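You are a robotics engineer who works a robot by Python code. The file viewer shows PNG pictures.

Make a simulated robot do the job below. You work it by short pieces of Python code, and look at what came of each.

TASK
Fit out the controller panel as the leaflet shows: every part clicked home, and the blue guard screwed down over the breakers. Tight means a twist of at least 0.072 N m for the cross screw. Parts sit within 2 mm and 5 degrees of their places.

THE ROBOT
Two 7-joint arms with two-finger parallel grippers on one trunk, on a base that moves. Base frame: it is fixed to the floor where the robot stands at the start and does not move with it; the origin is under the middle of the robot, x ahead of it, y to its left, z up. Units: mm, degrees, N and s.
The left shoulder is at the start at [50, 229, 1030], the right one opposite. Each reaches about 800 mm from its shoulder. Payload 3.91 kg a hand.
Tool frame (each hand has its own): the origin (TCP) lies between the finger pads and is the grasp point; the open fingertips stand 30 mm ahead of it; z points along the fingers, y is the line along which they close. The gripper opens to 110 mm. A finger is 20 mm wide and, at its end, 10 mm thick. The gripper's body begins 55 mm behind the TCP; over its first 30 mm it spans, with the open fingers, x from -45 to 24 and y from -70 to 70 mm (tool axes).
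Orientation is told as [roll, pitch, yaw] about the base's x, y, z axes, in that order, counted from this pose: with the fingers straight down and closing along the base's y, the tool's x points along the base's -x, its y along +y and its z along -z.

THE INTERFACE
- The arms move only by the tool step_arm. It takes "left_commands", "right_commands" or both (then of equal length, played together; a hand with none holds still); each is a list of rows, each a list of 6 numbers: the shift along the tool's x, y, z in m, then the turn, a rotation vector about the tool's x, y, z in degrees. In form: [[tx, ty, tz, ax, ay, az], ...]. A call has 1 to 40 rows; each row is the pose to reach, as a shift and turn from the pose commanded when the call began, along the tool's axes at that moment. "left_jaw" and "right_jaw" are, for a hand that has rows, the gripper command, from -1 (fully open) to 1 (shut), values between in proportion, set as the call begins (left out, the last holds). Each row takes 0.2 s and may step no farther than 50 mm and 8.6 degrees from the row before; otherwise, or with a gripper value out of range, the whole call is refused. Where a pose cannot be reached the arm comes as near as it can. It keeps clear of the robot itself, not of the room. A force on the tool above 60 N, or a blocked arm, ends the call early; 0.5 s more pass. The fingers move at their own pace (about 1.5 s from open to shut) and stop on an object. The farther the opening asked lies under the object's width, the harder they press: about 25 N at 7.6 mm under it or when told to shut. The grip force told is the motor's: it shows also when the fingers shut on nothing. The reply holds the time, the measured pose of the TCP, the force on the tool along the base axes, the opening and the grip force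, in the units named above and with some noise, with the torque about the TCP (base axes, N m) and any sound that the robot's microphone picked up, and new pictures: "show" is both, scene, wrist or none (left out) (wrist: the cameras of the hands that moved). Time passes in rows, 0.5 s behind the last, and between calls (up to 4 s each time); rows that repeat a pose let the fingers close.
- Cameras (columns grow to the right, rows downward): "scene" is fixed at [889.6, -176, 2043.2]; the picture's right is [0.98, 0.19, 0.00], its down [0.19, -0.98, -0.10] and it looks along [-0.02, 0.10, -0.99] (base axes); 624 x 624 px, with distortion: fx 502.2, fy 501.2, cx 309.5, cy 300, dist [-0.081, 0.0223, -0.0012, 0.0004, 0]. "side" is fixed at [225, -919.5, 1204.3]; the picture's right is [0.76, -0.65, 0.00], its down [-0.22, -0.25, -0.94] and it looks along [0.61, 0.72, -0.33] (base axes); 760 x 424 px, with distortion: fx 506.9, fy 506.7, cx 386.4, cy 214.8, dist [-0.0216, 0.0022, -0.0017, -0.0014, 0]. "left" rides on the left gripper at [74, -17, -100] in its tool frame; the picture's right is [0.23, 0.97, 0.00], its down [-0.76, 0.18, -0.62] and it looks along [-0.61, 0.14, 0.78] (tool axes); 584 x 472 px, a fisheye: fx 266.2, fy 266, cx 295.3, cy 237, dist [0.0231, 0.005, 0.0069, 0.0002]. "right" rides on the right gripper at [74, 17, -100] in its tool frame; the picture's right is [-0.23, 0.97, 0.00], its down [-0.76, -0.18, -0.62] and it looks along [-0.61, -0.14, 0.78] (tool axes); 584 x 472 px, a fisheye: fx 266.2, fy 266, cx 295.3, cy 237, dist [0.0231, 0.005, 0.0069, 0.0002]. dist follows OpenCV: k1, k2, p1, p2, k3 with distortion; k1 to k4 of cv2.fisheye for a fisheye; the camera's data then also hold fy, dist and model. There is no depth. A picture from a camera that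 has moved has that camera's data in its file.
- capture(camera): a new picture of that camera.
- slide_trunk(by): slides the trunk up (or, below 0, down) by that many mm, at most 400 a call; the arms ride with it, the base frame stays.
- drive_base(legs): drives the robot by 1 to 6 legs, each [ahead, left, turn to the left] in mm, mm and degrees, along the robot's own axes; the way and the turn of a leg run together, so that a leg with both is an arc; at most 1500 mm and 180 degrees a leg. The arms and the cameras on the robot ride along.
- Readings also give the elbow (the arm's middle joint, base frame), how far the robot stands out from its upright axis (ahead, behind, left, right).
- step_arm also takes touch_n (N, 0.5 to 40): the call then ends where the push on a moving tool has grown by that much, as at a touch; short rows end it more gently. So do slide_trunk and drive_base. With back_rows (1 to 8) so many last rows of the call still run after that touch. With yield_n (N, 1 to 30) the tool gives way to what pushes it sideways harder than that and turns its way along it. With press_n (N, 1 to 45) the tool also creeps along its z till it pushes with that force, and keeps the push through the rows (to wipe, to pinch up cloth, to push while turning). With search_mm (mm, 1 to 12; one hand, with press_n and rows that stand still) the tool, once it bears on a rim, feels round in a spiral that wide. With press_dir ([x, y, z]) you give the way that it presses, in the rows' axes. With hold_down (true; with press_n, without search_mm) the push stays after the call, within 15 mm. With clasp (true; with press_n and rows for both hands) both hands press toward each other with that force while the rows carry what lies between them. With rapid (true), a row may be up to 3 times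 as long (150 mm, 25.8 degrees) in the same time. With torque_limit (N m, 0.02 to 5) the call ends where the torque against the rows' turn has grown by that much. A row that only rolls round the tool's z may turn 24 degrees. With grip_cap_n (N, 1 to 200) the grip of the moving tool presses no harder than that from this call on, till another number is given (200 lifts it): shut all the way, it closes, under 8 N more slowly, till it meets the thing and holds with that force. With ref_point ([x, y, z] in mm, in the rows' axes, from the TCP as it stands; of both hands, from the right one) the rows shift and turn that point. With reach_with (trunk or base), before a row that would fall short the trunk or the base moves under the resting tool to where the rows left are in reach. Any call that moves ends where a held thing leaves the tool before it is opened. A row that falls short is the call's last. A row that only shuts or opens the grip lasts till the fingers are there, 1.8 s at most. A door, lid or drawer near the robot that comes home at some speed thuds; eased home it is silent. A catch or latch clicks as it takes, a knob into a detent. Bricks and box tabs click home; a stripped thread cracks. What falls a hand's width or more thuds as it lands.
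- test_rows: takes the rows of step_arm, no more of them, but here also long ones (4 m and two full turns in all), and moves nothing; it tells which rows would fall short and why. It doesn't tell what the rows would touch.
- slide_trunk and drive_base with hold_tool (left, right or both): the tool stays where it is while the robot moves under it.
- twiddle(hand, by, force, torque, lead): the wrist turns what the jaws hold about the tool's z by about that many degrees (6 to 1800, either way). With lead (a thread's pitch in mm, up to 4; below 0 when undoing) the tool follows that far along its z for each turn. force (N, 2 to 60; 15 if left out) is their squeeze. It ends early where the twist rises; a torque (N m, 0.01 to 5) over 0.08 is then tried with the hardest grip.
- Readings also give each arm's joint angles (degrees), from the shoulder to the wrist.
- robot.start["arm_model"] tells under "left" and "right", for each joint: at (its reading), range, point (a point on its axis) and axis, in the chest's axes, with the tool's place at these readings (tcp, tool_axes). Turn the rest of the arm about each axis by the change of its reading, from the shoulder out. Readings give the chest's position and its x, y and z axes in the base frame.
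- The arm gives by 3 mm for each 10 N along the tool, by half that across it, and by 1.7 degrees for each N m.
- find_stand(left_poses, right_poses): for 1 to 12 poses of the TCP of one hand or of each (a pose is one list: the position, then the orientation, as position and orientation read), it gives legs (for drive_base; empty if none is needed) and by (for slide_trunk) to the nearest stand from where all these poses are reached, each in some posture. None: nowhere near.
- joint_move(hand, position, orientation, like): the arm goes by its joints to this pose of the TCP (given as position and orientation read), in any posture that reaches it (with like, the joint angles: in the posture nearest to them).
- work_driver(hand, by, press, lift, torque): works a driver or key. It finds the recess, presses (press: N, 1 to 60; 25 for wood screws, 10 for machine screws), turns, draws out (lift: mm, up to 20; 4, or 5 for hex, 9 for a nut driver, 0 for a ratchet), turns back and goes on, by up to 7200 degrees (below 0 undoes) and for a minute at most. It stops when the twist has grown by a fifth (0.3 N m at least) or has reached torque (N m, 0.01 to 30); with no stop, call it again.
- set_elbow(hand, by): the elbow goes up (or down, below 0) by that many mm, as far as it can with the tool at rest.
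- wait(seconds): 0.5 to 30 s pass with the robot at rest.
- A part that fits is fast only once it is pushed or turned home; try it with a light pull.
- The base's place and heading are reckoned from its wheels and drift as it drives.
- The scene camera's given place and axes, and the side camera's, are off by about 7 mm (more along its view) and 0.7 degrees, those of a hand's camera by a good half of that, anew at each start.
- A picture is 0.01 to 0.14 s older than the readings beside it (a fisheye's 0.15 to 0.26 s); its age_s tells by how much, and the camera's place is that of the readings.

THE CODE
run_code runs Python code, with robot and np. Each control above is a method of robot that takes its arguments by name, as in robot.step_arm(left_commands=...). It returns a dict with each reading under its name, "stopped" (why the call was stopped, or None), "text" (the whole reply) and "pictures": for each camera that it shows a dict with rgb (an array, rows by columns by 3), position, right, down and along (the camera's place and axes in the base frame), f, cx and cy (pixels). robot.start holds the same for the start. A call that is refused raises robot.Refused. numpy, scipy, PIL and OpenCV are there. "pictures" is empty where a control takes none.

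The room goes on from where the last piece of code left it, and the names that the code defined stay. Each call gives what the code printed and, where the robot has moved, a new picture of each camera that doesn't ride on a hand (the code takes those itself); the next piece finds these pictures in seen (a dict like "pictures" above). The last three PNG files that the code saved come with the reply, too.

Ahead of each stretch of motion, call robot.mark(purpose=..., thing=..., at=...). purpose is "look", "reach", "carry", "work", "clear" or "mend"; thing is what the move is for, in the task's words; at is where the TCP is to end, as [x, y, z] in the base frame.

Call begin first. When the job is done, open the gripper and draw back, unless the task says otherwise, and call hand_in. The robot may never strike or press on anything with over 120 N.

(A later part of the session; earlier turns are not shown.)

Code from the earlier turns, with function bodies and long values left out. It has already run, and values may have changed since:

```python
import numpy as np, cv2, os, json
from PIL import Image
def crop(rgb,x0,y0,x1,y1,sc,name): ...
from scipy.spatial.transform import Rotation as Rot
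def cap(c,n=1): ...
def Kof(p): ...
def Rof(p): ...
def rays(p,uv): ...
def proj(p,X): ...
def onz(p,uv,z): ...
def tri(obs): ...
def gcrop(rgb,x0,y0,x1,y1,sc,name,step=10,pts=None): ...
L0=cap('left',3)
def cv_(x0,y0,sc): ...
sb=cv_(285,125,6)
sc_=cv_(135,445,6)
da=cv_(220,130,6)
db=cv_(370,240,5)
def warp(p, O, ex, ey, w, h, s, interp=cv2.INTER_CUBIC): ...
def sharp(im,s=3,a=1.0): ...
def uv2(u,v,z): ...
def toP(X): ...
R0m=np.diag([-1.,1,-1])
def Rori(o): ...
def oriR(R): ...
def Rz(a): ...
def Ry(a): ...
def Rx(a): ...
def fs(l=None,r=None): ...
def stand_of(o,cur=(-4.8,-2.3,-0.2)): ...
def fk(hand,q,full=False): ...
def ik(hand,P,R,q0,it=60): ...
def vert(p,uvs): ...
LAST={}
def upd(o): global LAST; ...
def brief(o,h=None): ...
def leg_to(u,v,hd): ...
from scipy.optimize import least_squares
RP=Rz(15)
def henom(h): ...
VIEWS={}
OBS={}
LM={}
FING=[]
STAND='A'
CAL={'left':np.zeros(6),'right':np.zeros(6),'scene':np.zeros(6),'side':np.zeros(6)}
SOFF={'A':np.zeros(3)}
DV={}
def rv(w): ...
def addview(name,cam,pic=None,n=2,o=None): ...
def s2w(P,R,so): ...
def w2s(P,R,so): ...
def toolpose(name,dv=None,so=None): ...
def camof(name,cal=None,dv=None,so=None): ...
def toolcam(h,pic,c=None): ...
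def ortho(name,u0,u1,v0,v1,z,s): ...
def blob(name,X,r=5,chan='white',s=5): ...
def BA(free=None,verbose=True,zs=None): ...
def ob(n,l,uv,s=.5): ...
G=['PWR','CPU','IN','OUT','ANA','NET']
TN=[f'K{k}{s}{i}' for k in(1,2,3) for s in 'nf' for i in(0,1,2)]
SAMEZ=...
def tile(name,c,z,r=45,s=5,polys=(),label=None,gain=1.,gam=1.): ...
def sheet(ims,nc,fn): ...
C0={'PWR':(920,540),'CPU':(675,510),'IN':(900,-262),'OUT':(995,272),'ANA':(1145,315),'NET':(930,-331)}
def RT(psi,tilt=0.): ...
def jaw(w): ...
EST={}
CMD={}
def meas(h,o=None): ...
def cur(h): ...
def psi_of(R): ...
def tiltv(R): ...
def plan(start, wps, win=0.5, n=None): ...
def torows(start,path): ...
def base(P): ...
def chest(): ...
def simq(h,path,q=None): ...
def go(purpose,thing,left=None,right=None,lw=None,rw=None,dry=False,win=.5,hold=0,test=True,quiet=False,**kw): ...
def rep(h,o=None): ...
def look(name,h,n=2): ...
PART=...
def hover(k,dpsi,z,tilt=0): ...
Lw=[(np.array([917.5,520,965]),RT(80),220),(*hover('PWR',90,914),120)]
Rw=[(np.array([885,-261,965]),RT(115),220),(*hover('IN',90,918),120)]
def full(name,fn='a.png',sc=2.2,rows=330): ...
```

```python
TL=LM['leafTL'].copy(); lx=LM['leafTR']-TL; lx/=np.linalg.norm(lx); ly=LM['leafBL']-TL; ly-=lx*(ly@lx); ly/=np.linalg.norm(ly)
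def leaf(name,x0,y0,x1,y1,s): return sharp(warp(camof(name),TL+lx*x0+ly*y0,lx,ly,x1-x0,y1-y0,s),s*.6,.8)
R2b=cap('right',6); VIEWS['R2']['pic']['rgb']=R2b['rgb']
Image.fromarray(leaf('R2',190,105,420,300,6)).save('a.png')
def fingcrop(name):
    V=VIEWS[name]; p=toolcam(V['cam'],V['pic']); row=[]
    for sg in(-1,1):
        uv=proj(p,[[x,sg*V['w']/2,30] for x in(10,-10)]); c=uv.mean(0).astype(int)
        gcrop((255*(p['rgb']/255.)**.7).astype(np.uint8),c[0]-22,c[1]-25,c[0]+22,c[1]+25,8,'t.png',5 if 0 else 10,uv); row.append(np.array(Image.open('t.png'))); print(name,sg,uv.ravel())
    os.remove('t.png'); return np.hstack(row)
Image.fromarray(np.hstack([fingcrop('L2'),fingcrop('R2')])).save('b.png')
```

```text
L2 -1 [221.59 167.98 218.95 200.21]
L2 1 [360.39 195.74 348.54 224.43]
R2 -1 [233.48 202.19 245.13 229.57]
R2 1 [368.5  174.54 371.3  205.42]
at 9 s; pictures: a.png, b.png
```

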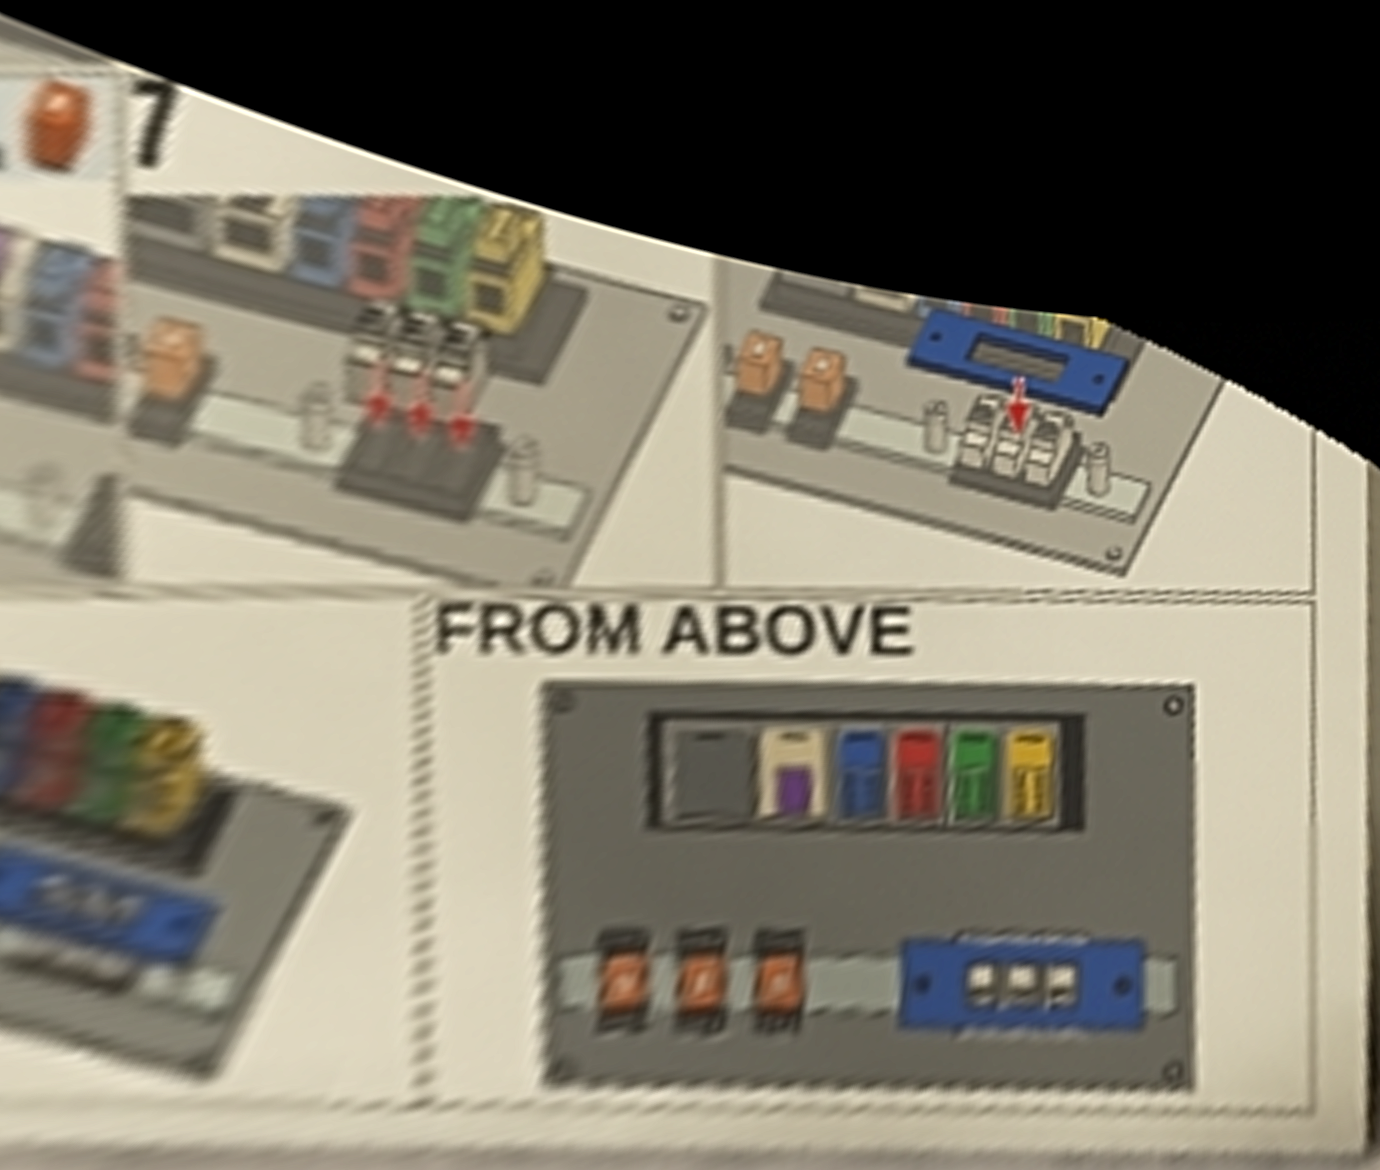

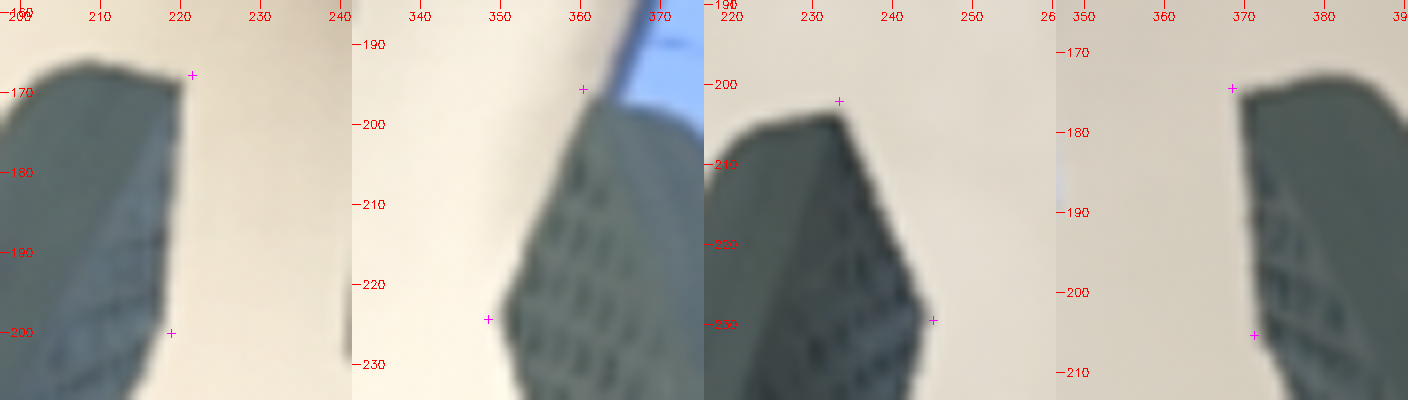

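```python
FP=np.zeros(2)
for h,w,pts in(('left',75.8,[(10,-1,220.2,168.7),(-10,-1,218.2,199.2),(10,1,361.9,196.6),(-10,1,350.2,224.0)]),('right',76.1,[(10,-1,233.5,203.6),(-10,-1,244.5,229.3),(10,1,369.3,175.5),(-10,1,372.3,205.2)])):
    for x,y,a,b in pts: FING.append((h,np.array([x,y*w/2,30.]),np.array([a,b]),0.5))
from scipy.sparse import lil_matrix
def BA(verbose=True):
    global FP
    names=[n for n in VIEWS if any(k[0]==n for k in OBS)]
    hv=[n for n in names if VIEWS[n]['cam'] in('left','right')]
    lms=sorted({k[1] for k in OBS}); cams=list(CAL); sts=[s for s in SOFF if s!='A']
    for l in lms:
        if l not in LM: LM[l]=tri([(camof(n),OBS[(n,l)][:2]) for n in names if (n,l) in OBS])[0]
    li={l:i for i,l in enumerate(lms)}
    per={n:(np.array([li[l] for l in lms if (n,l) in OBS]),np.array([OBS[(n,l)] for l in lms if (n,l) in OBS])) for n in names}
    x=np.r_[np.concatenate([CAL[c] for c in cams]),FP,np.concatenate([DV[n] for n in hv]),np.concatenate([SOFF[s] for s in sts]+[[]]),np.concatenate([LM[l] for l in lms])]
    ic={c:np.arange(6*i,6*i+6) for i,c in enumerate(cams)}; iv={n:np.arange(26+6*i,32+6*i) for i,n in enumerate(hv)}; k=26+6*len(hv)
    iso={s:np.arange(k+3*i,k+3*i+3) for i,s in enumerate(sts)}; k0=k+3*len(sts); N=len(x)
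    def vres(n,x):
        V=VIEWS[n]; p=camof(n,x[ic[V['cam']]],x[iv[n]] if n in iv else None,x[iso[V['stand']]] if V['stand'] in iso else np.zeros(3)); i,ob=per[n]
        return ((proj(p,x[k0:].reshape(-1,3)[i])-ob[:,:2])/ob[:,2:3]).ravel()
    def fres(x): return np.concatenate([((proj(toolcam(h,L0,x[ic[h]]),[X+np.r_[np.sign(X[:2])*x[24:26],0] for g,X,_,_ in FING if g==h])-np.array([f[2] for f in FING if f[0]==h]))/np.array([[f[3]] for f in FING if f[0]==h])).ravel() for h in('left','right')])
    pw=np.zeros(N)
    for c in cams: pw[ic[c]]=1/(np.array([3,3,3,.4,.4,.4]) if c in('left','right') else np.array([8,8,8,.7,.7,.7]))
    pw[24:26]=1
    for n in hv: pw[iv[n]]=1/np.array([.55,.55,.55,.07,.07,.07])
    for s in sts: pw[iso[s]]=1/np.array([15,15,1.5])
    for it in range(6):
        H=np.diag(pw**2+1e-6); g=pw**2*x; st={}
        def acc(J,e,w=None):
            nonlocal H,g
            if w is not None: J=J*w[:,None]; e=e*w
            c=np.nonzero(np.abs(J).sum(0))[0]; Jc=J[:,c]; H[np.ix_(c,c)]+=Jc.T@Jc; g[c]+=Jc.T@e
        for n in names:
            V=VIEWS[n]; e=vres(n,x); J=np.zeros((len(e),N)); st[n]=round(float(np.sqrt(np.mean(e**2))),2)
            for j in np.r_[ic[V['cam']],iv.get(n,[]),iso.get(V['stand'],[]) if n in iv else []].astype(int):
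                y=x.copy(); y[j]+=1e-3; J[:,j]=(vres(n,y)-e)/1e-3
            for a in range(3):
                y=x.copy(); y[k0+a::3]+=1e-3; d=(vres(n,y)-e)/1e-3; J[np.arange(len(e)),k0+3*np.repeat(per[n][0],2)+a]=d
            acc(J,e,1/np.sqrt(1+(np.repeat(np.hypot(e[::2],e[1::2]),2)/3)**2))
        e=fres(x); J=np.zeros((len(e),N)); st['fing']=round(float(np.sqrt(np.mean(e**2))),2)
        for j in list(range(12))+[24,25]:
            y=x.copy(); y[j]+=1e-3; J[:,j]=(fres(y)-e)/1e-3
        acc(J,e)
        for gp in SAMEZ:
            c=[k0+3*li[l]+2 for l in gp if l in li]
            if len(c)>1: J=np.zeros((len(c),N)); J[:,c]=(np.eye(len(c))-1/len(c))/.15; acc(J,J@x)
        dx=np.linalg.solve(H,-g); x=x+dx
        if np.abs(dx).max()<.01: break
    for c in cams: CAL[c]=x[ic[c]]
    FP=x[24:26]
    for n in hv: DV[n]=x[iv[n]]
    for s in sts: SOFF[s]=x[iso[s]]
    for l in lms: LM[l]=x[k0+3*li[l]:k0+3*li[l]+3]
    if verbose:
        sd=np.sqrt(np.diag(np.linalg.inv(H)))
        for c in cams[:2]: print(c,CAL[c],'+-',sd[ic[c]])
        print('FP',FP,{k:v for k,v in st.items() if v>1.2 or k in names[-3:]+['fing']},SOFF if sts else'','DV',names[-1],DV[names[-1]])
q=cv_(0,0,2.2)
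for l,x in dict(guardh1=(959,207),guard1=(1026,202),guard2=(904,150),guard3=(889,511),cpu_sock=(1212,471),pwr1=(749,351),pwr2=(704,491),plugY=(364,176),plugG=(187,167),plugR=(231,371)).items(): ob('L2',l,q(*x),.7)
for l,x in dict(yel_sock=(738,142),relay2top=(1072,391),holder1=(1153,301),holder3=(1081,451),blue_sock=(703,397),leafBR=(468,137),screw1=(1109,433),screw2=(1171,365)).items(): ob('R2',l,q(*x),.7)
for l,x in dict(guardh1=(375,441),pwr1=(600,369),pwr2=(661,265),plugY=(833,582),plugG=(981,667),plugR=(1042,493)).items(): ob('SC0',l,sb(*x),.6)
q=cv_(0,0,2.4)
ob('L1','guardh1',q(1055,357)); ob('R1','leafBR',q(579,467)); ob('SC0','leafBR',sc_(860,347)); ob('R1','screw1',q(382,146));ob('R1','screw2',q(330,171))
ob('SD0','screw1',db(143,533));ob('SD0','screw2',db(226,628)); ob('SD0','plugY',da(874,231),.7); ob('SD0','plugR',da(929,184),.7)
SAMEZ+=[['pwr1','pwr2'],['plugY','plugG','plugR','blue_plug'],['screw1','screw2']]; SAMEZ[4].append('guardh1')
BA()
for l in('A','gPWR','gCPU','guard1','guardh1','pwr1','pwr2','plugY','cpu_sock','blue_sock','relay2top','holder1','screw1','leafBR'): print(l,LM[l],end='; ')
def occluded(name,X,margin=1.):
    V=VIEWS[name]
    if V['cam'] not in('left','right'): return np.zeros(len(X),bool)
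    P,R=toolpose(name); Xt=(X-P)@R; C=(camof(name)['position']-P)@R; w=V['w']/2; out=np.zeros(len(X),bool); m=margin
    for lo,hi in(([-10-m,w+.7,-60],[10+m,w+11+m,30+m]),([-10-m,-w-11-m,-60],[10+m,-w-.7,30+m]),([-10-m,w+.7,-60],[10+m,w+17+m,8]),([-10-m,-w-17-m,-60],[10+m,-w-.7,8]),([-45,-70,-120],[25,70,-54])):
        D=Xt-C; t1=(np.array(lo)-C)/D; t2=(np.array(hi)-C)/D
        a=np.minimum(t1,t2).max(1); b=np.maximum(t1,t2).min(1); out|=(a<b)&(a<.995)&(b>0)
    return out
def prism(poly,z0,z1,C,top=True,bottom=True,vert=True):
    # poly counter-clockwise (n,2), local frame; C camera in the local frame
    n=len(poly); S=[]; f=[]
    for i in range(n):
        a,b=poly[i],poly[(i+1)%n]; nr=np.array([b[1]-a[1],a[0]-b[0]]); f.append(nr@(C[:2]-a)/np.linalg.norm(nr))
    for i in range(n):
        a,b=poly[i],poly[(i+1)%n]
        if top: S.append((np.r_[a,z1],np.r_[b,z1]))
        if bottom and f[i]>8: S.append((np.r_[a,z0],np.r_[b,z0]))
        if vert and f[i]*f[i-1]<0: S.append((np.r_[a,z0],np.r_[a,z1]))
    return S
def chamf(L,W,c): return np.array([[-L/2,-W/2],[L/2-c,-W/2],[L/2,-W/2+c],[L/2,W/2-c],[L/2-c,W/2],[-L/2,W/2]])
def rect(L,W,x=0,y=0): return np.array([[-L/2,-W/2],[L/2,-W/2],[L/2,W/2],[-L/2,W/2]])+[x,y]
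def m_mod(d,C): return prism(chamf(d['L'],d['W'],d['c']),0,d['H'],C)
def posed(d): return np.array([d['u'],d['v'],d['z']]),Rz(d['a'])@rv([d.get('rx',0),d.get('ry',0),0])
def segs(model,d,name):
    P,R=posed(d); C=R.T@(camof(name)['position']-P); return [(P+R@a,P+R@b) for a,b in model(d,C)]
def efit(model,d,names,free,rad=(5,3,2,1.5),step=1.5,prior={},show=True,minc=6):
    d=dict(d); d0=dict(d)
    for r in rad:
        M=[]
        for n in names:
            p=camof(n); img=cv2.GaussianBlur(p['rgb'].astype(np.float32),(0,0),.5); P,R=posed(d); C=R.T@(p['position']-P)
            for si,(a,b) in enumerate(model(d,C)):
                A,B=P+R@a,P+R@b; lp=np.linalg.norm(np.diff(proj(p,[A,B]),axis=0))
                if lp<5: continue
                k=int(lp/3); e=min(2.5/lp,.3); f=np.linspace(e,1-e,k); X=A+f[:,None]*(B-A); uv=proj(p,X); t=proj(p,X+(B-A)*.01)-uv; t/=np.linalg.norm(t,axis=1)[:,None]; nr=t@[[0,1],[-1,0]]
                s=np.arange(-r-.5,r+.51,.25); pr=0
                for tt in(-1,0,1):
                    g=(uv[:,None]+nr[:,None]*s[None,:,None]+tt*t[:,None]).astype(np.float32); pr=pr+cv2.remap(img,g[...,0],g[...,1],cv2.INTER_CUBIC)/3
                gr=np.linalg.norm(pr[:,4:]-pr[:,:-4],axis=2); ss=s[2:-2]; j=(gr*np.exp(-(ss/r)**2*.5)).argmax(1); oc=occluded(n,X)
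                for i in range(k):
                    jj=j[i]
                    while 0<jj<len(ss)-1 and max(gr[i,jj-1],gr[i,jj+1])>gr[i,jj]: jj+=1 if gr[i,jj+1]>gr[i,jj-1] else -1
                    if oc[i] or jj in(0,len(ss)-1) or gr[i,jj]<minc: continue
                    y0,y1,y2=gr[i,jj-1:jj+2]; off=ss[jj]+.25*.5*(y0-y2)/min(y0-2*y1+y2,-1e-6)
                    M.append((n,C,si,f[i],uv[i]+nr[i]*off,nr[i],min(1,gr[i,jj]/25)))
        grp={n:[m for m in M if m[0]==n] for n in names}; grp={n:(camof(n),g[0][1],)+tuple(np.array([m[i] for m in g]) for i in range(2,7)) for n,g in grp.items() if g}
        ref={n:model(d,g[1]) for n,g in grp.items()}
        def res(x):
            e=dict(d); e.update(zip(free,x)); P,R=posed(e); out=[]
            for n,(p,C,si,f,tg,nr,w) in grp.items():
                S=model(e,C); S=np.array(S if len(S)==len(ref[n]) else ref[n]); X=P+(S[si,0]+f[:,None]*(S[si,1]-S[si,0]))@R.T
                out.append(((proj(p,X)-tg)*nr).sum(1)*w)
            return np.r_[np.concatenate(out),[(e[k]-d0[k])/s*.5 for k,s in prior.items()]]
        x0=np.array([d[k] for k in free],float)
        sol=least_squares(lambda y:res(x0+y),np.zeros(len(free)),loss='cauchy',f_scale=max(.4,r/5),diff_step=None,x_scale=1.); d.update(zip(free,map(float,x0+sol.x)))
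    if show: print({k:round(d[k],2) for k in free},'n',len(M),'mad %.2f'%np.median(np.abs(sol.fun)))
    return d
def over(name,items,sc=5,pad=14,gam=1.,size=None):
    p=camof(name); L=[proj(p,a+np.linspace(0,1,6)[:,None]*(b-a)) for m,d in items for a,b in segs(m,d,name)]
    al=np.vstack(L); x0,y0=np.maximum(al.min(0)-pad,0).astype(int); x1,y1=(al.max(0)+pad).astype(int)
    if size: sc=size/max(x1-x0,y1-y0)
    im=(255*(p['rgb'][y0:y1,x0:x1]/255.)**gam).astype(np.uint8); im=cv2.resize(im,None,fx=sc,fy=sc,interpolation=cv2.INTER_CUBIC)
    for l in L: cv2.polylines(im,[(((l-[x0,y0]+.5)*sc-.5)*16).astype(np.int32)],False,(255,0,255),1,cv2.LINE_AA,4)
    cv2.putText(im,name,(4,14),0,.45,(255,0,0)); return im
D={}
D['PWR']=efit(m_mod,dict(u=919.5,v=540,z=800,a=-2.5,L=56,W=50,c=5,H=58),['L2','SC0','L1','SD0'],['u','v','a','L','W','c','H','z'])
D['NET']=efit(m_mod,dict(u=932,v=-333,z=800,a=-5,L=56,W=28,c=5,H=58),['R2','SC0','R1','SD0'],['u','v','a','L','W','c','H','z'])
D['IN']=efit(m_mod,dict(u=897,v=-262,z=800,a=43,L=56,W=28,c=5,H=58),['R2','SC0','R1','SD0'],['u','v','a','L','W','c','H','z'])
sheet([over(n,[(m_mod,D[k])],size=350,pad=8) for k,ns in(('PWR',['L2','SC0','L1','SD0']),('NET',['R2','SC0','R1','SD0']),('IN',['R2','SC0','R1','SD0'])) for n in ns],4,'a.png')
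```

```text
left [-1.34  4.05  3.12 -0.03 -0.11  0.2 ] +- [0.72 0.33 0.76 0.1  0.15 0.09]
right [ 4.4  -2.86  0.53  0.11 -0.15  0.41] +- [0.78 0.38 0.78 0.11 0.16 0.09]
FP [-0.25  1.15] {'R1': 0.97, 'L2': 0.32, 'R2': 7.09, 'fing': 0.5}  DV R2 [-0.13  0.05 -0.05  0.    0.    0.01]
A [690.2  290.99 805.73]; gPWR [873.56 200.64 813.71]; gCPU [873.16 148.95 813.7 ]; guard1 [789.67 450.05 804.87]; guardh1 [816.59 462.19 804.92]; pwr1 [891.01 516.67 859.51]; pwr2 [892.73 565.63 859.51]; plugY [1016.66  486.97  823.5 ]; cpu_sock [684.4  510.47 862.78]; blue_sock [ 890.69 -269.22  864.01]; relay2top [ 761.   -342.48  838.36]; holder1 [ 690.35 -406.88  800.36]; screw1 [ 705.79 -342.61  820.84]; leafBR [ 996.06 -294.62  801.99]; {'u': 919.67, 'v': 541.01, 'a': -2.5, 'L': 56.18, 'W': 49.59, 'c': 5.09, 'H': 59.76, 'z': 798.35} n 244 mad 0.18
{'u': 933.69, 'v': -334.47, 'a': -6.99, 'L': 54.26, 'W': 27.23, 'c': 4.52, 'H': 60.97, 'z': 798.8} n 208 mad 0.34
{'u': 899.15, 'v': -261.73, 'a': 42.5, 'L': 55.71, 'W': 27.19, 'c': 4.6, 'H': 60.76, 'z': 798.88} n 229 mad 0.19
at 9 s; pictures: a.png
```

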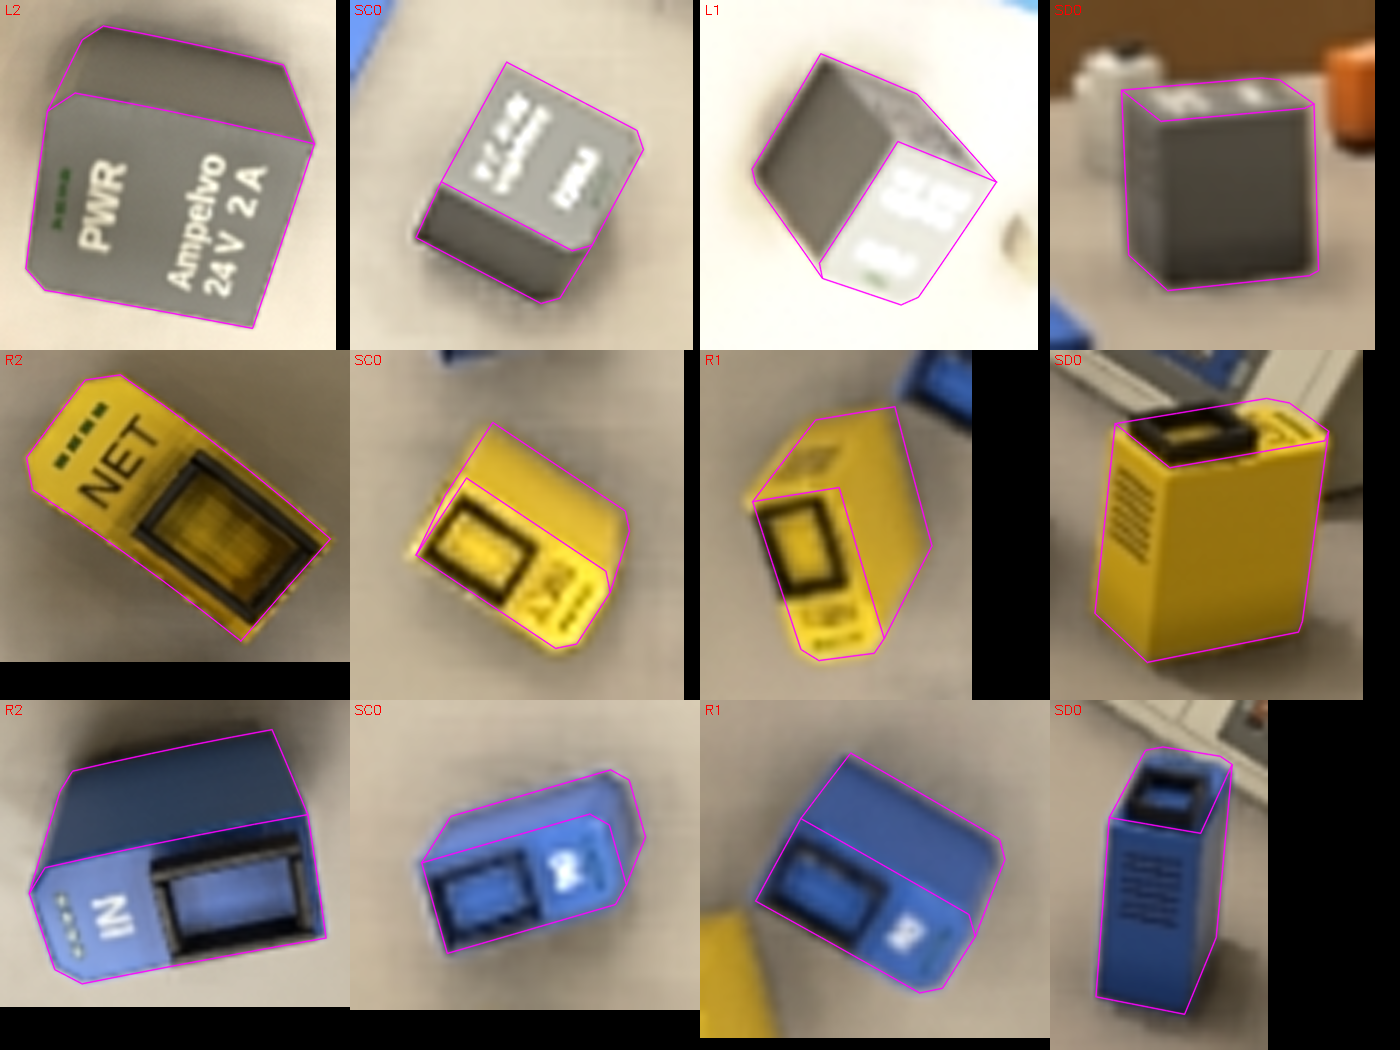

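```python
def resid(n,thr=1.5):
    p=camof(n); return {l:(proj(p,LM[l])[0]-v[:2]).round(1).tolist() for (m,l),v in OBS.items() if m==n and np.linalg.norm(proj(p,LM[l])[0]-v[:2])>thr}
r_=resid('R2'); print(r_)
for l,e in r_.items():
    if np.hypot(*e)>4: del OBS[('R2',l)]
BA()
ZT=798.5
D['PWR'].update(L=56,W=50,c=5,H=60,z=ZT)
D['PWR']=efit(m_mod,D['PWR'],['L2'],['u','v','a'])
INH={}
def grasp(h,k,thing,dpsi,hz,tilt=0.,off=(0,0),speed=110,cap_n=None):
    d=D[k]; P,Rp=posed(d); R=RT(d['a']+dpsi,tilt)
    G=P+Rp@np.r_[off,hz]-R[:,2]*30      # hz: height of the fingertips' middle over the part's bottom
    P0,_=cur(h); dist=(G-P0)@R[:,2]
    w=[(G-R[:,2]*dist*.65,R,speed),(G,R,speed)]
    go('reach',thing,**{h:w},win=.4,test=False)
    kw={} if cap_n is None else dict(grip_cap_n=cap_n)
    o=go(None,None,**{h:[(G,R,100)],h[0]+'w':0},win=.1,test=False,**kw)
    INH[h]=(k,R.T@(P-G),R.T@Rp)
    return o
def tool_for(h,P,a):
    k,t,r=INH[h]; R=Rz(a)@r.T; return np.array(P,float)-R@t,R
def held(h,name=None):
    k,t,r=INH[h]; P,R=toolpose(name) if name else cur(h); X=P+R@t; Rp=R@r; a=np.degrees(np.arctan2(Rp[1,0],Rp[0,0])); w=Rot.from_matrix(Rz(-a)@Rp).as_rotvec(degrees=True)
    d=dict(D[k]); d.update(u=X[0],v=X[1],z=X[2],a=a,rx=w[0],ry=w[1]); return d
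o=grasp('left','PWR','grey PWR module',90,28)
assert 52<o['left_grip_width']<58
P,R=cur('left'); Pg,Rg=tool_for('left',[873.3,200.5,842],0)
o=go('carry','grey PWR module',[(P+[0,0,45],R,130),(Pg+[0,25,28],Rg,230),(Pg,Rg,110)])
look('L3','left'); full('L3')
```

```text
{'holder1': [12.5, 15.3]}
left [-1.34  4.05  3.11 -0.02 -0.11  0.2 ] +- [0.72 0.33 0.76 0.1  0.15 0.09]
right [ 4.4  -2.84  0.51  0.12 -0.15  0.41] +- [0.78 0.38 0.78 0.11 0.16 0.09]
FP [-0.25  1.16] {'R1': 0.98, 'L2': 0.32, 'R2': 0.62, 'fing': 0.5}  DV R2 [-0.13  0.04 -0.06  0.   -0.    0.01]
{'u': 919.71, 'v': 540.98, 'a': -2.46} n 132 mad 0.20
t10.2 left P [918.67 541.83 857.  ] psi 87.3 z [-0.21 -0.29] dCMD [-1.04  0.85  0.5 ] F [0.74 0.72 0.8 ] M [-0.02  0.01  0.  ] w 75.8 g 0.2 q [94, 67, -105, 92, -89, 79, -68]
  >> {"left joints allow a turn about the tool's z of": [100.0, -240.0]}
t11.3 left P [918.47 541.78 856.9 ] psi 87.3 z [-0.21 -0.29] dCMD [-1.24  0.8   0.4 ] F [-0.21 -0.78  0.4 ] M [-0.03  0.03  0.02] w 55.8 g 25.1 q [94, 67, -105, 92, -89, 79, -68]
  >> {"left joints allow a turn about the tool's z of": [100.0, -240.0]}
t14.4 left P [872.71 202.58 900.1 ] psi 90.1 z [-0.3 -0.3] dCMD [-0.59  2.08  0.1 ] F [-0.33  0.84 -2.4 ] M [-0.02  0.04  0.  ] w 55.8 g 24.8 q [97, 26, -100, 105, -85, 82, -12]
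  >> {"left joints allow a turn about the tool's z of": [160.0, -180.0]}
L3 dis [ 0.88 -0.35 -0.16  0.   -0.03  0.1 ]
at 14 s; pictures: scene, side, a.png
```

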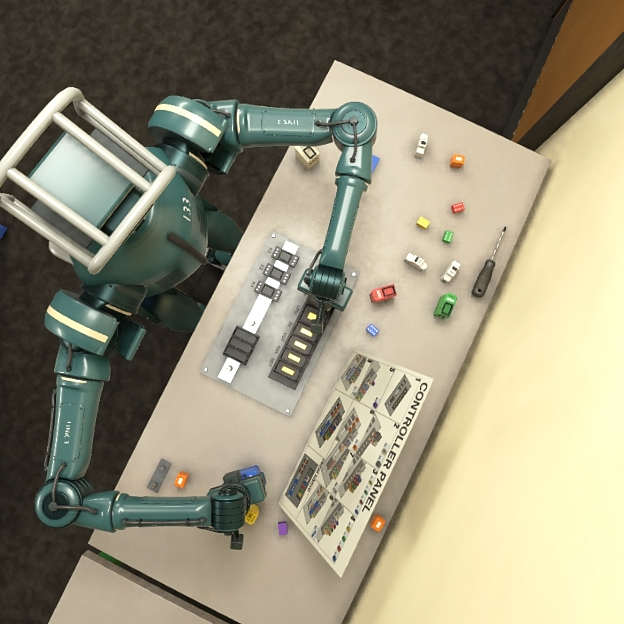

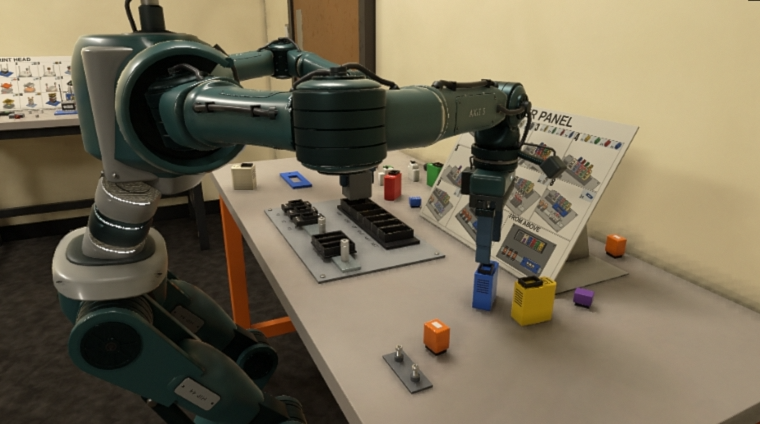

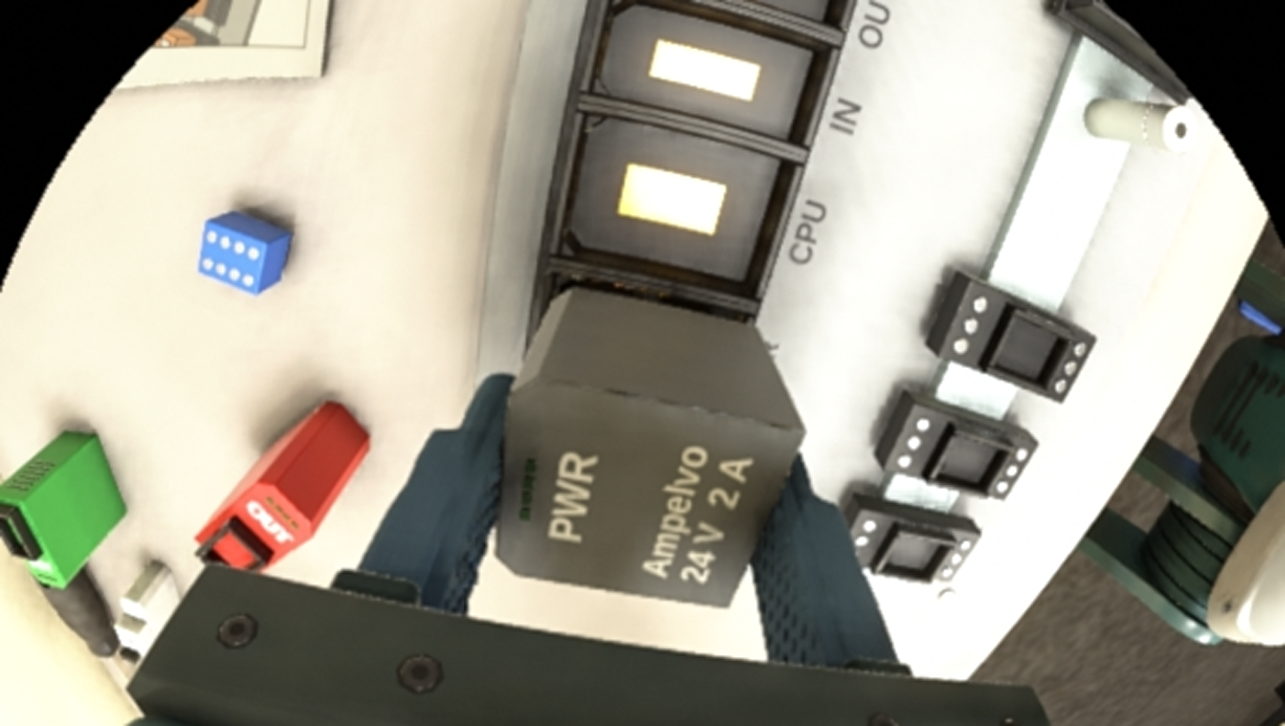

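```python
def inview(name,X,m=8):
    p=camof(name); uv=proj(p,X); c=(np.atleast_2d(X)-p['position'])@Rof(p); ang=np.degrees(np.arccos(c[:,2]/np.linalg.norm(c,axis=1)))
    return (uv[:,0]>m)&(uv[:,1]>m)&(uv[:,0]<584-m)&(uv[:,1]<472-m)&(ang<60)&~occluded(name,np.atleast_2d(X),3)
def auto(name,ls,r=4.5,chan='white',sig=.35,lim=2.5):
    got=[]
    for l in ls:
        if not inview(name,LM[l])[0]: continue
        uv=blob(name,LM[l],r,chan)
        if uv is None: continue
        e=onz(camof(name),uv,LM[l][2])[0]-LM[l]
        if np.linalg.norm(e)<lim: ob(name,l,uv,sig); got.append((l,e[:2].round(1).tolist()))
    return got
def m_pad(d,C):
    r=rect(d['L'],d['W']); return [(np.r_[r[i],0],np.r_[r[(i+1)%4],0]) for i in range(4)]
GW=dict(PWR=22,CPU=18,IN=12.6,OUT=12.6,ANA=12.6,NET=12.6)
def pads(name,ks):
    for k in ks:
        X=LM['g'+k]; d=efit(m_pad,dict(u=X[0],v=X[1],z=X[2],a=0,L=32,W=GW[k]),[name],['u','v','L','W','a'],rad=(4,2,1.5),show=False)
        print(k,np.array([d['u']-X[0],d['v']-X[1],d['L'],d['W'],d['a']])); ob(name,'g'+k,proj(camof(name),[d['u'],d['v'],X[2]])[0],.3)
print(auto('L3',[t for t in TN if t not in('K1f2','K1f1','K1f0')]+['K1f2']))
pads('L3',['CPU','IN']); print(auto('L3',['post1'],3.5,'dark'))
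for n in('L1','SC0'): auto(n,TN,4.5,sig=.3)
auto('R1',TN[12:],sig=.3)
BA()
dh=efit(m_mod,held('left','L3'),['L3'],['u','v','z','a','rx','ry'],prior=dict(z=.5,rx=.5,ry=.5))
print({l:LM[l] for l in('gPWR','gCPU','gIN','gNET','K1f1','K1n1','K3f1','K3n1','post1','post2')})
sheet([over('L3',[(m_mod,dh)],size=700,gam=.8),tile('L3',(873,150),830,50,7,gam=.6)],2,'a.png')
```

```text
[('K1n0', [0.1, 1.6]), ('K1n1', [-0.5, 2.2]), ('K2n0', [0.8, 0.6]), ('K2n1', [0.6, 1.9]), ('K2f0', [-0.1, -0.2]), ('K2f1', [-0.4, 0.6]), ('K2f2', [-1.3, 2.0]), ('K3n0', [0.6, 0.3]), ('K3n1', [0.3, 2.0]), ('K3f0', [-0.0, 0.0]), ('K3f1', [-0.6, 1.8])]
CPU [ 0.98  1.59 29.83 15.94  0.11]
IN [  1.24 -78.33  29.92 172.04  -0.05]
[]
left [-0.99  3.92  2.78 -0.07 -0.16  0.2 ] +- [0.65 0.32 0.71 0.1  0.14 0.08]
right [ 4.71 -2.74  0.29  0.13 -0.2   0.43] +- [0.74 0.37 0.75 0.1  0.15 0.09]
FP [-0.22  1.28] {'R1': 1.27, 'L2': 0.33, 'R2': 0.62, 'L3': 76.62, 'fing': 0.5}  DV L3 [-0.3  -0.78 -0.04 -0.02  0.01  0.  ]
{'u': 872.77, 'v': 199.97, 'z': 842.01, 'a': 0.1, 'rx': -0.27, 'ry': -0.13} n 183 mad 0.26
{'gPWR': array([873.86, 201.08, 813.75]), 'gCPU': array([873.73, 149.52, 813.73]), 'gIN': array([873.17, 108.4 , 813.76]), 'gNET': array([874.13,   3.8 , 813.77]), 'K1f1': array([769.04, 254.11, 824.68]), 'K1n1': array([718.71, 254.12, 824.69]), 'K3f1': array([769.07, 158.11, 824.7 ]), 'K3n1': array([719.19, 157.76, 824.65]), 'post1': array([744.18,  71.04, 851.1 ]), 'post2': array([743.94, -53.36, 851.09])}
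at 14 s; pictures: a.png
```

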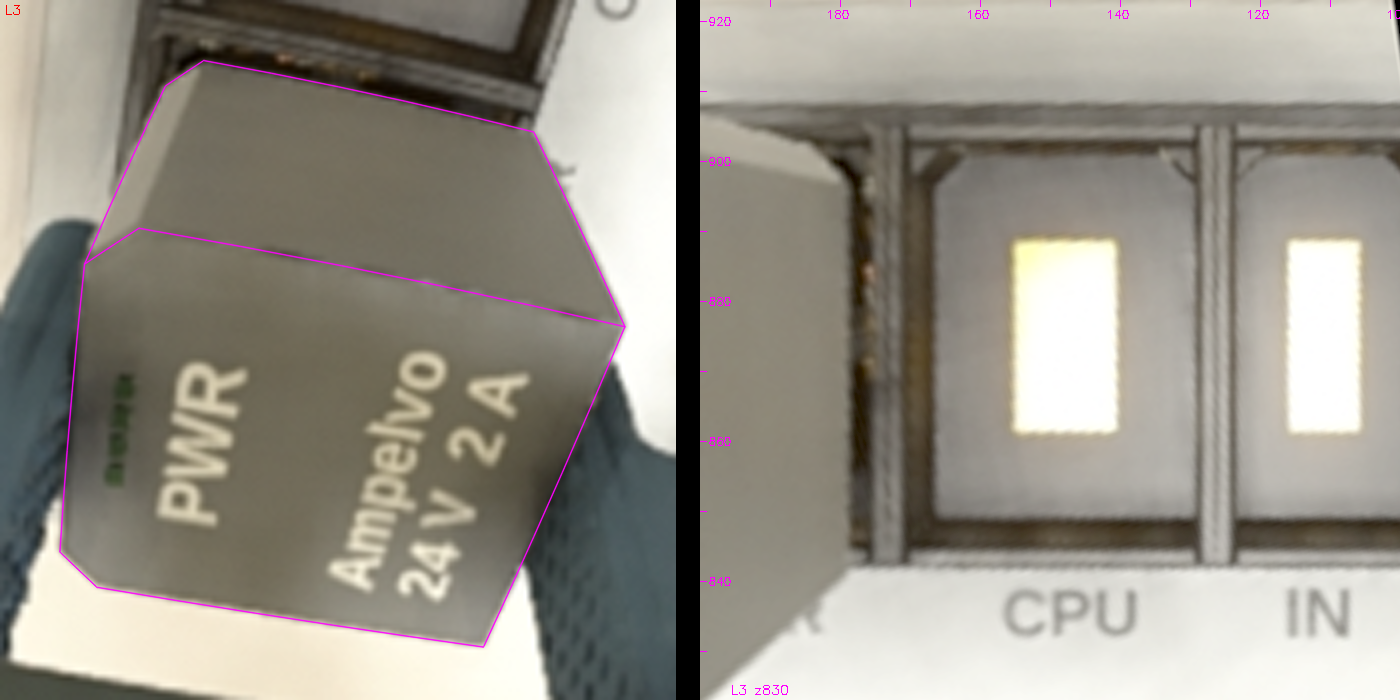

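```python
GW=dict(PWR=20,CPU=16,IN=11.2,OUT=11.2,ANA=11.2,NET=11.2)
def pads(name,ks):
    for k in ks:
        X=LM['g'+k]; d=efit(m_pad,dict(u=X[0],v=X[1],z=X[2],a=0,L=30,W=GW[k]),[name],['u','v','L','W','a'],rad=(4,2,1.5),show=False,prior=dict(L=1,W=1,a=1,u=5,v=5))
        print(k,np.array([d['u']-X[0],d['v']-X[1],d['L'],d['W'],d['a']]))
        if abs(d['L']-30)<1.2 and abs(d['W']-GW[k])<1.2: ob(name,'g'+k,proj(camof(name),[d['u'],d['v'],X[2]])[0],.3)
pads('L3',['CPU','IN']); ob('L3','post1',cv_(0,0,2.2)(1181,130)); auto('L3',[t for t in TN if t not in('K1f2','K1f1','K1f0')]); BA()
dh=efit(m_mod,held('left','L3'),['L3'],['u','v','z','a','rx','ry'],prior=dict(z=.5,rx=.5,ry=.5))
g=np.array([LM['g'+k] for k in G]); print(g, np.diff(g[:,1]))
def setheld(h,name,d):
    P,R=toolpose(name); X,Rp=posed(d); old=INH[h][1]; INH[h]=(INH[h][0],R.T@(X-P),R.T@Rp); print('in hand',INH[h][1],'was',old)
setheld('left','L3',dh)
BAY={'CPU':LM['gCPU'][:2].copy()}; BAY['PWR']=BAY['CPU']+[0,51.7]; print(BAY)
Pg,Rg=tool_for('left',[*BAY['PWR'],836],0)
o=go('work','grey PWR module',[(Pg,Rg,25),(Pg-[0,0,23],Rg,25)],win=.1,test=False,touch_n=6)
print('bottom',held('left')['z'])
```

```text
CPU [ 0.06  0.04 29.89 15.97  0.12]
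IN [ 0.65  0.71 29.95 11.2   0.1 ]
left [-1.01  3.91  2.76 -0.08 -0.15  0.22] +- [0.62 0.31 0.71 0.1  0.13 0.08]
right [ 4.68 -2.76  0.27  0.13 -0.19  0.43] +- [0.72 0.37 0.74 0.1  0.14 0.09]
FP [-0.22  1.28] {'R1': 1.38, 'L2': 0.33, 'R2': 0.62, 'L3': 0.34, 'fing': 0.51}  DV L3 [-0.31 -0.86  0.06 -0.03  0.01 -0.02]
{'u': 872.74, 'v': 199.87, 'z': 842.12, 'a': 0.05, 'rx': -0.28, 'ry': -0.11} n 181 mad 0.27
[[873.88 201.25 813.29]
 [873.66 149.51 813.28]
 [873.61 108.87 813.28]
 [873.59  73.6  813.29]
 [873.96  38.71 813.31]
 [874.15   3.84 813.31]] [-51.74 -40.64 -35.27 -34.89 -34.86]
in hand [ 1.06 -0.48 58.13] was [ 0.  0. 58.]
{'CPU': array([873.66, 149.51]), 'PWR': array([873.66, 201.21])}
t16.2 left P [873.38 203.17 880.  ] psi 90.0 z [-0.2  0.4] dCMD [-0.24  0.83  8.87] F [ 0.3  -0.75 -5.8 ] M [-0.02  0.01 -0.02] w 55.8 g 25.0 q [96, 26, -102, 105, -87, 80, -12]
  >> {'stopped': "stopped in row 7 (left hand): the force on the tool changed by as much as was asked; the commanded pose now lies on the row's line, as far along as the tool got", "left joints allow a turn about the tool's z of": [160.0, -180.0], 'stopped in row 7 (left hand)': "the force on the tool changed by as much as was asked; the commanded pose now lies on the row's line, as far along as the tool got"}
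bottom 821.8586597001067
at 16 s; pictures: scene, side
```

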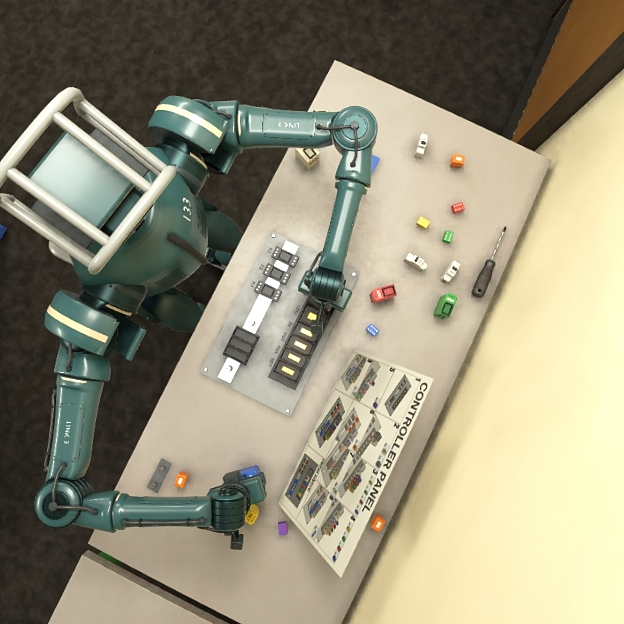

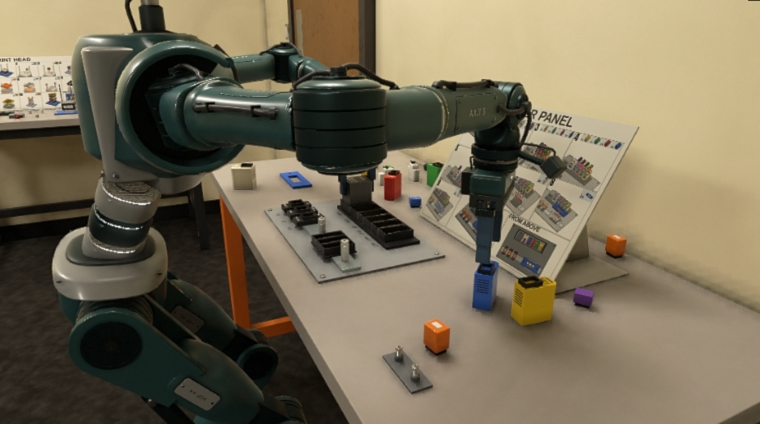

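```python
def extras(o):
    ex={k:v for k,v in o.items() if not k.startswith(('left_','right_','left joints','right joints','stopped in')) and k not in('text','pictures','clock','chest axes','chest position','stands out','trunk travel left (down, up)','robot x, y, heading') and v}
    if ex: print('  >>',ex)
def press(h,thing,f,n=6,purpose='work',**kw):
    P,R=cur(h); dn=R.T@[0,0,-1.]
    if dn[2]<.9995: kw['press_dir']=[float(x) for x in dn]
    robot.mark(purpose=purpose,thing=thing,at=base(P-[0,0,6]))
    o=upd(robot.step_arm(**{h+'_commands':[[0]*6]*n},press_n=f,**kw)); EST[h]=None; rep(h,o); extras(o)
    if h in INH: print('bottom z %.1f'%held(h)['z'])
    return o
o=press('left','grey PWR module',22)
print(o['text'])
```

```text
t17.8 left P [874.61 204.74 871.1 ] psi 90.0 z [-0.1 -0. ] dCMD [ 1.    2.41 -0.03] F [-0.51  3.07 17.3 ] M [-0.13  0.25 -0.03] w 55.8 g 24.7 q [94, 26, -102, 105, -88, 79, -12]
  >> {'heard': 'snap'}
bottom z 813.0
clock: 17.8
left_position: [897.8, -28.6, 871.1]
left_orientation: [0.1, 0.0, 75.0]
left_wrist_force: [0.3, 3.1, 17.3]
left_mean force: [-0.44, 0.57, 9.03]
left_torque: [-0.06, 0.27, -0.03]
left_grip_width: 55.8
left_gripper_force: 24.7
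left_joint angles: [94.4, 25.6, -101.9, 104.6, -88.5, 79.3, -12.1]
left_elbow: [892.5, 263.2, 1118.4]
right_position: [799.5, -483.7, 917.2]
right_orientation: [-0.3, 0.2, 118.0]
right_wrist_force: [-0.3, 0.9, 0.8]
right_mean force: [-0.11, 0.09, 0.22]
right_torque: [-0.01, 0.0, -0.01]
right_grip_width: 76.2
right_gripper_force: 0.1
right_joint angles: [102.9, 73.1, -104.0, 100.0, 93.3, -87.5, -106.1]
right_elbow: [503.2, -525.6, 1115.5]
left joints allow a turn about the tool's z of: [160.0, -180.0]
trunk travel left (down, up): [-318.0, 185.0]
robot x, y, heading: [479.4, 17.1, -14.6]
stands out: [492.0, 295.0, 405.0, 582.0]
chest position: [480.3, 17.2, 1097.7]
chest axes: [[0.968, -0.2511, 0.0013], [0.2511, 0.968, -0.0001], [-0.0013, 0.0004, 1.0]]
heard: snap
at 18 s; pictures: scene, side
```

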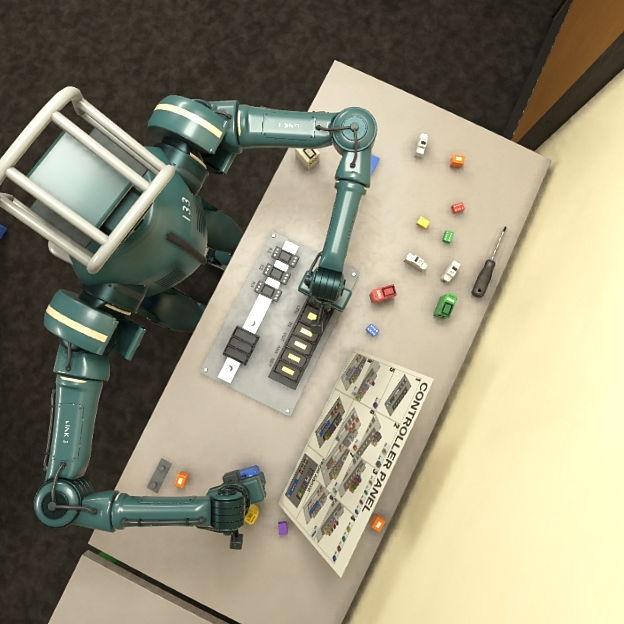

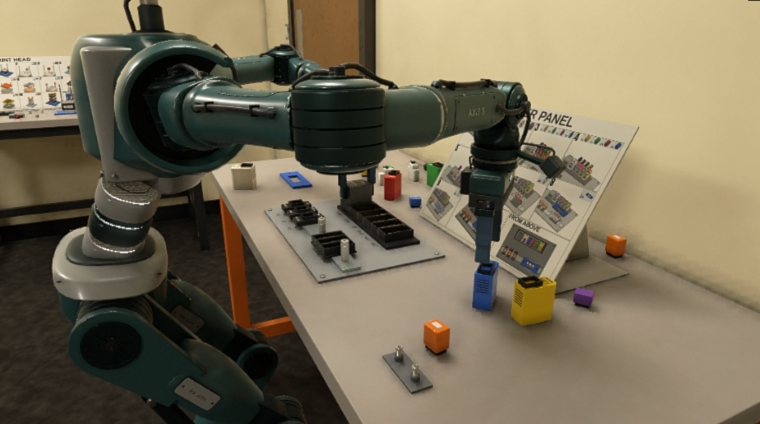

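```python
def pull(h,thing,f=7,k=.3):
    P,R=cur(h); F=LAST[h+'_wrist_force'][2]; dz=(F+f)*k; d=R.T@[0,0,dz/1000]
    robot.mark(purpose='work',thing=thing,at=base(P))
    o=upd(robot.step_arm(**{h+'_commands':[[float(x) for x in np.r_[d*s,0,0,0]] for s in(.6,1)]})); EST[h]=None; rep(h,o); extras(o)
    print('pull: rose %.1f mm, F %.1f'%(meas(h)[0][2]-P[2],o[h+'_wrist_force'][2])); return o
o=pull('left','grey PWR module')
```

```text
t18.3 left P [874.71 204.77 871.  ] psi 90.0 z [-0.1 -0. ] dCMD [ 1.09  2.43 -0.13] F [0.75 3.   3.3 ] M [-0.22  0.1  -0.05] w 55.8 g 24.4 q [94, 26, -102, 105, -88, 79, -12]
pull: rose -0.1 mm, F 3.3
at 18 s; pictures: scene, side
```

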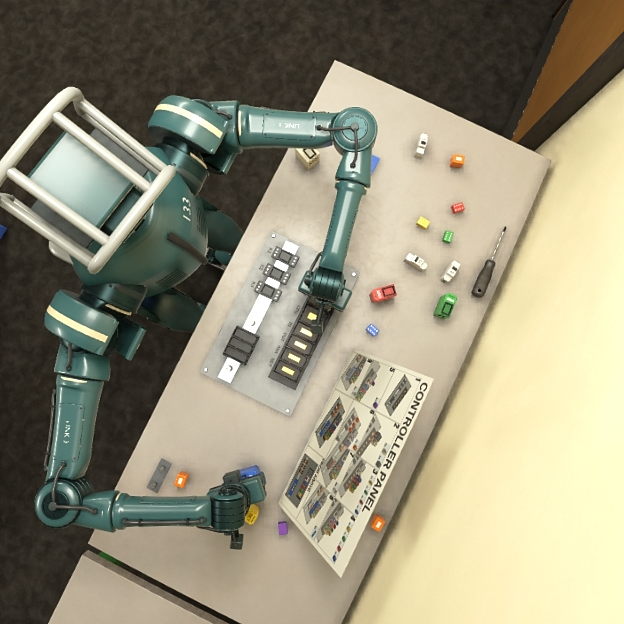

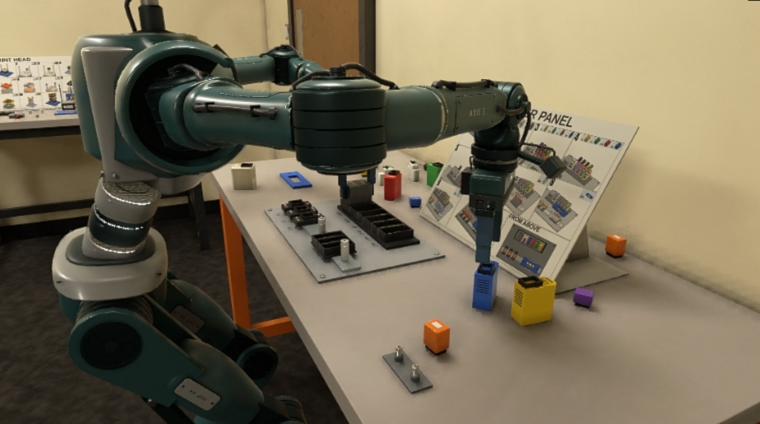

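```python
pull.__defaults__=(7,.5)
z0=meas('left')[0][2]
o=pull('left','grey PWR module')
ok=o['left_wrist_force'][2]<-4 and meas('left')[0][2]-z0<1.5
print(ok)
D['CPU']=efit(m_mod,dict(u=675,v=514,z=ZT,a=156,L=56,W=40,c=5,H=60),['L2','SC0','L1','SD0'],['u','v','a','W'])
D['OUT']=efit(m_mod,dict(u=998,v=273,z=ZT,a=222,L=56,W=28,c=5,H=60),['L3','SC0','L1','SD0'],['u','v','a'])
D['ANA']=efit(m_mod,dict(u=1150,v=313,z=ZT,a=90,L=56,W=28,c=5,H=60),['L3','SC0','L1','R1'],['u','v','a'])
def hov(k,dpsi,z,tilt=0.,hz=28):
    d=D[k]; R=RT(d['a']+dpsi,tilt); G=np.array([d['u'],d['v'],ZT+hz])-R[:,2]*30
    return G-R[:,2]*(z-G[2])/-R[2,2],R
P,R=cur('left'); Ph,Rh=hov('CPU',90,918)
W=[(P+[0,0,55],R,130),(Ph+[15,-25,22],RT(240),230),(Ph,Rh,110)]
go(None,None,W,dry=True);
```

```text
t18.9 left P [874.73 204.67 871.1 ] psi 90.0 z [-0.1 -0. ] dCMD [ 1.12  2.34 -0.03] F [ 1.94 -3.   -7.  ] M [-0.21 -0.07  0.  ] w 55.8 g 25.0 q [94, 26, -102, 105, -88, 79, -12]
pull: rose 0.1 mm, F -7.0
True
{'u': 673.14, 'v': 516.5, 'a': 154.93, 'W': 40.91} n 177 mad 0.22
{'u': 1000.33, 'v': 274.57, 'a': 222.37} n 169 mad 0.27
{'u': 1154.64, 'v': 317.16, 'a': 95.88} n 163 mad 0.44
25 rows; left hand would fall short: row 20, 21, 22, 23, 24, 25 (row 20: joint 4 at its end (1 is at the shoulder); short by 13.0 mm and 5.0 degrees; the last pose is in reach with the trunk moved by -50.0 mm; with reach_with the robot looks for a place from which the rows are in reach)
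left q end [ 33. 122. -46. 142. -77.  66.  92.] elbow [ 435.  639. 1233.] err 0.0611
at 19 s; pictures: scene, side
```

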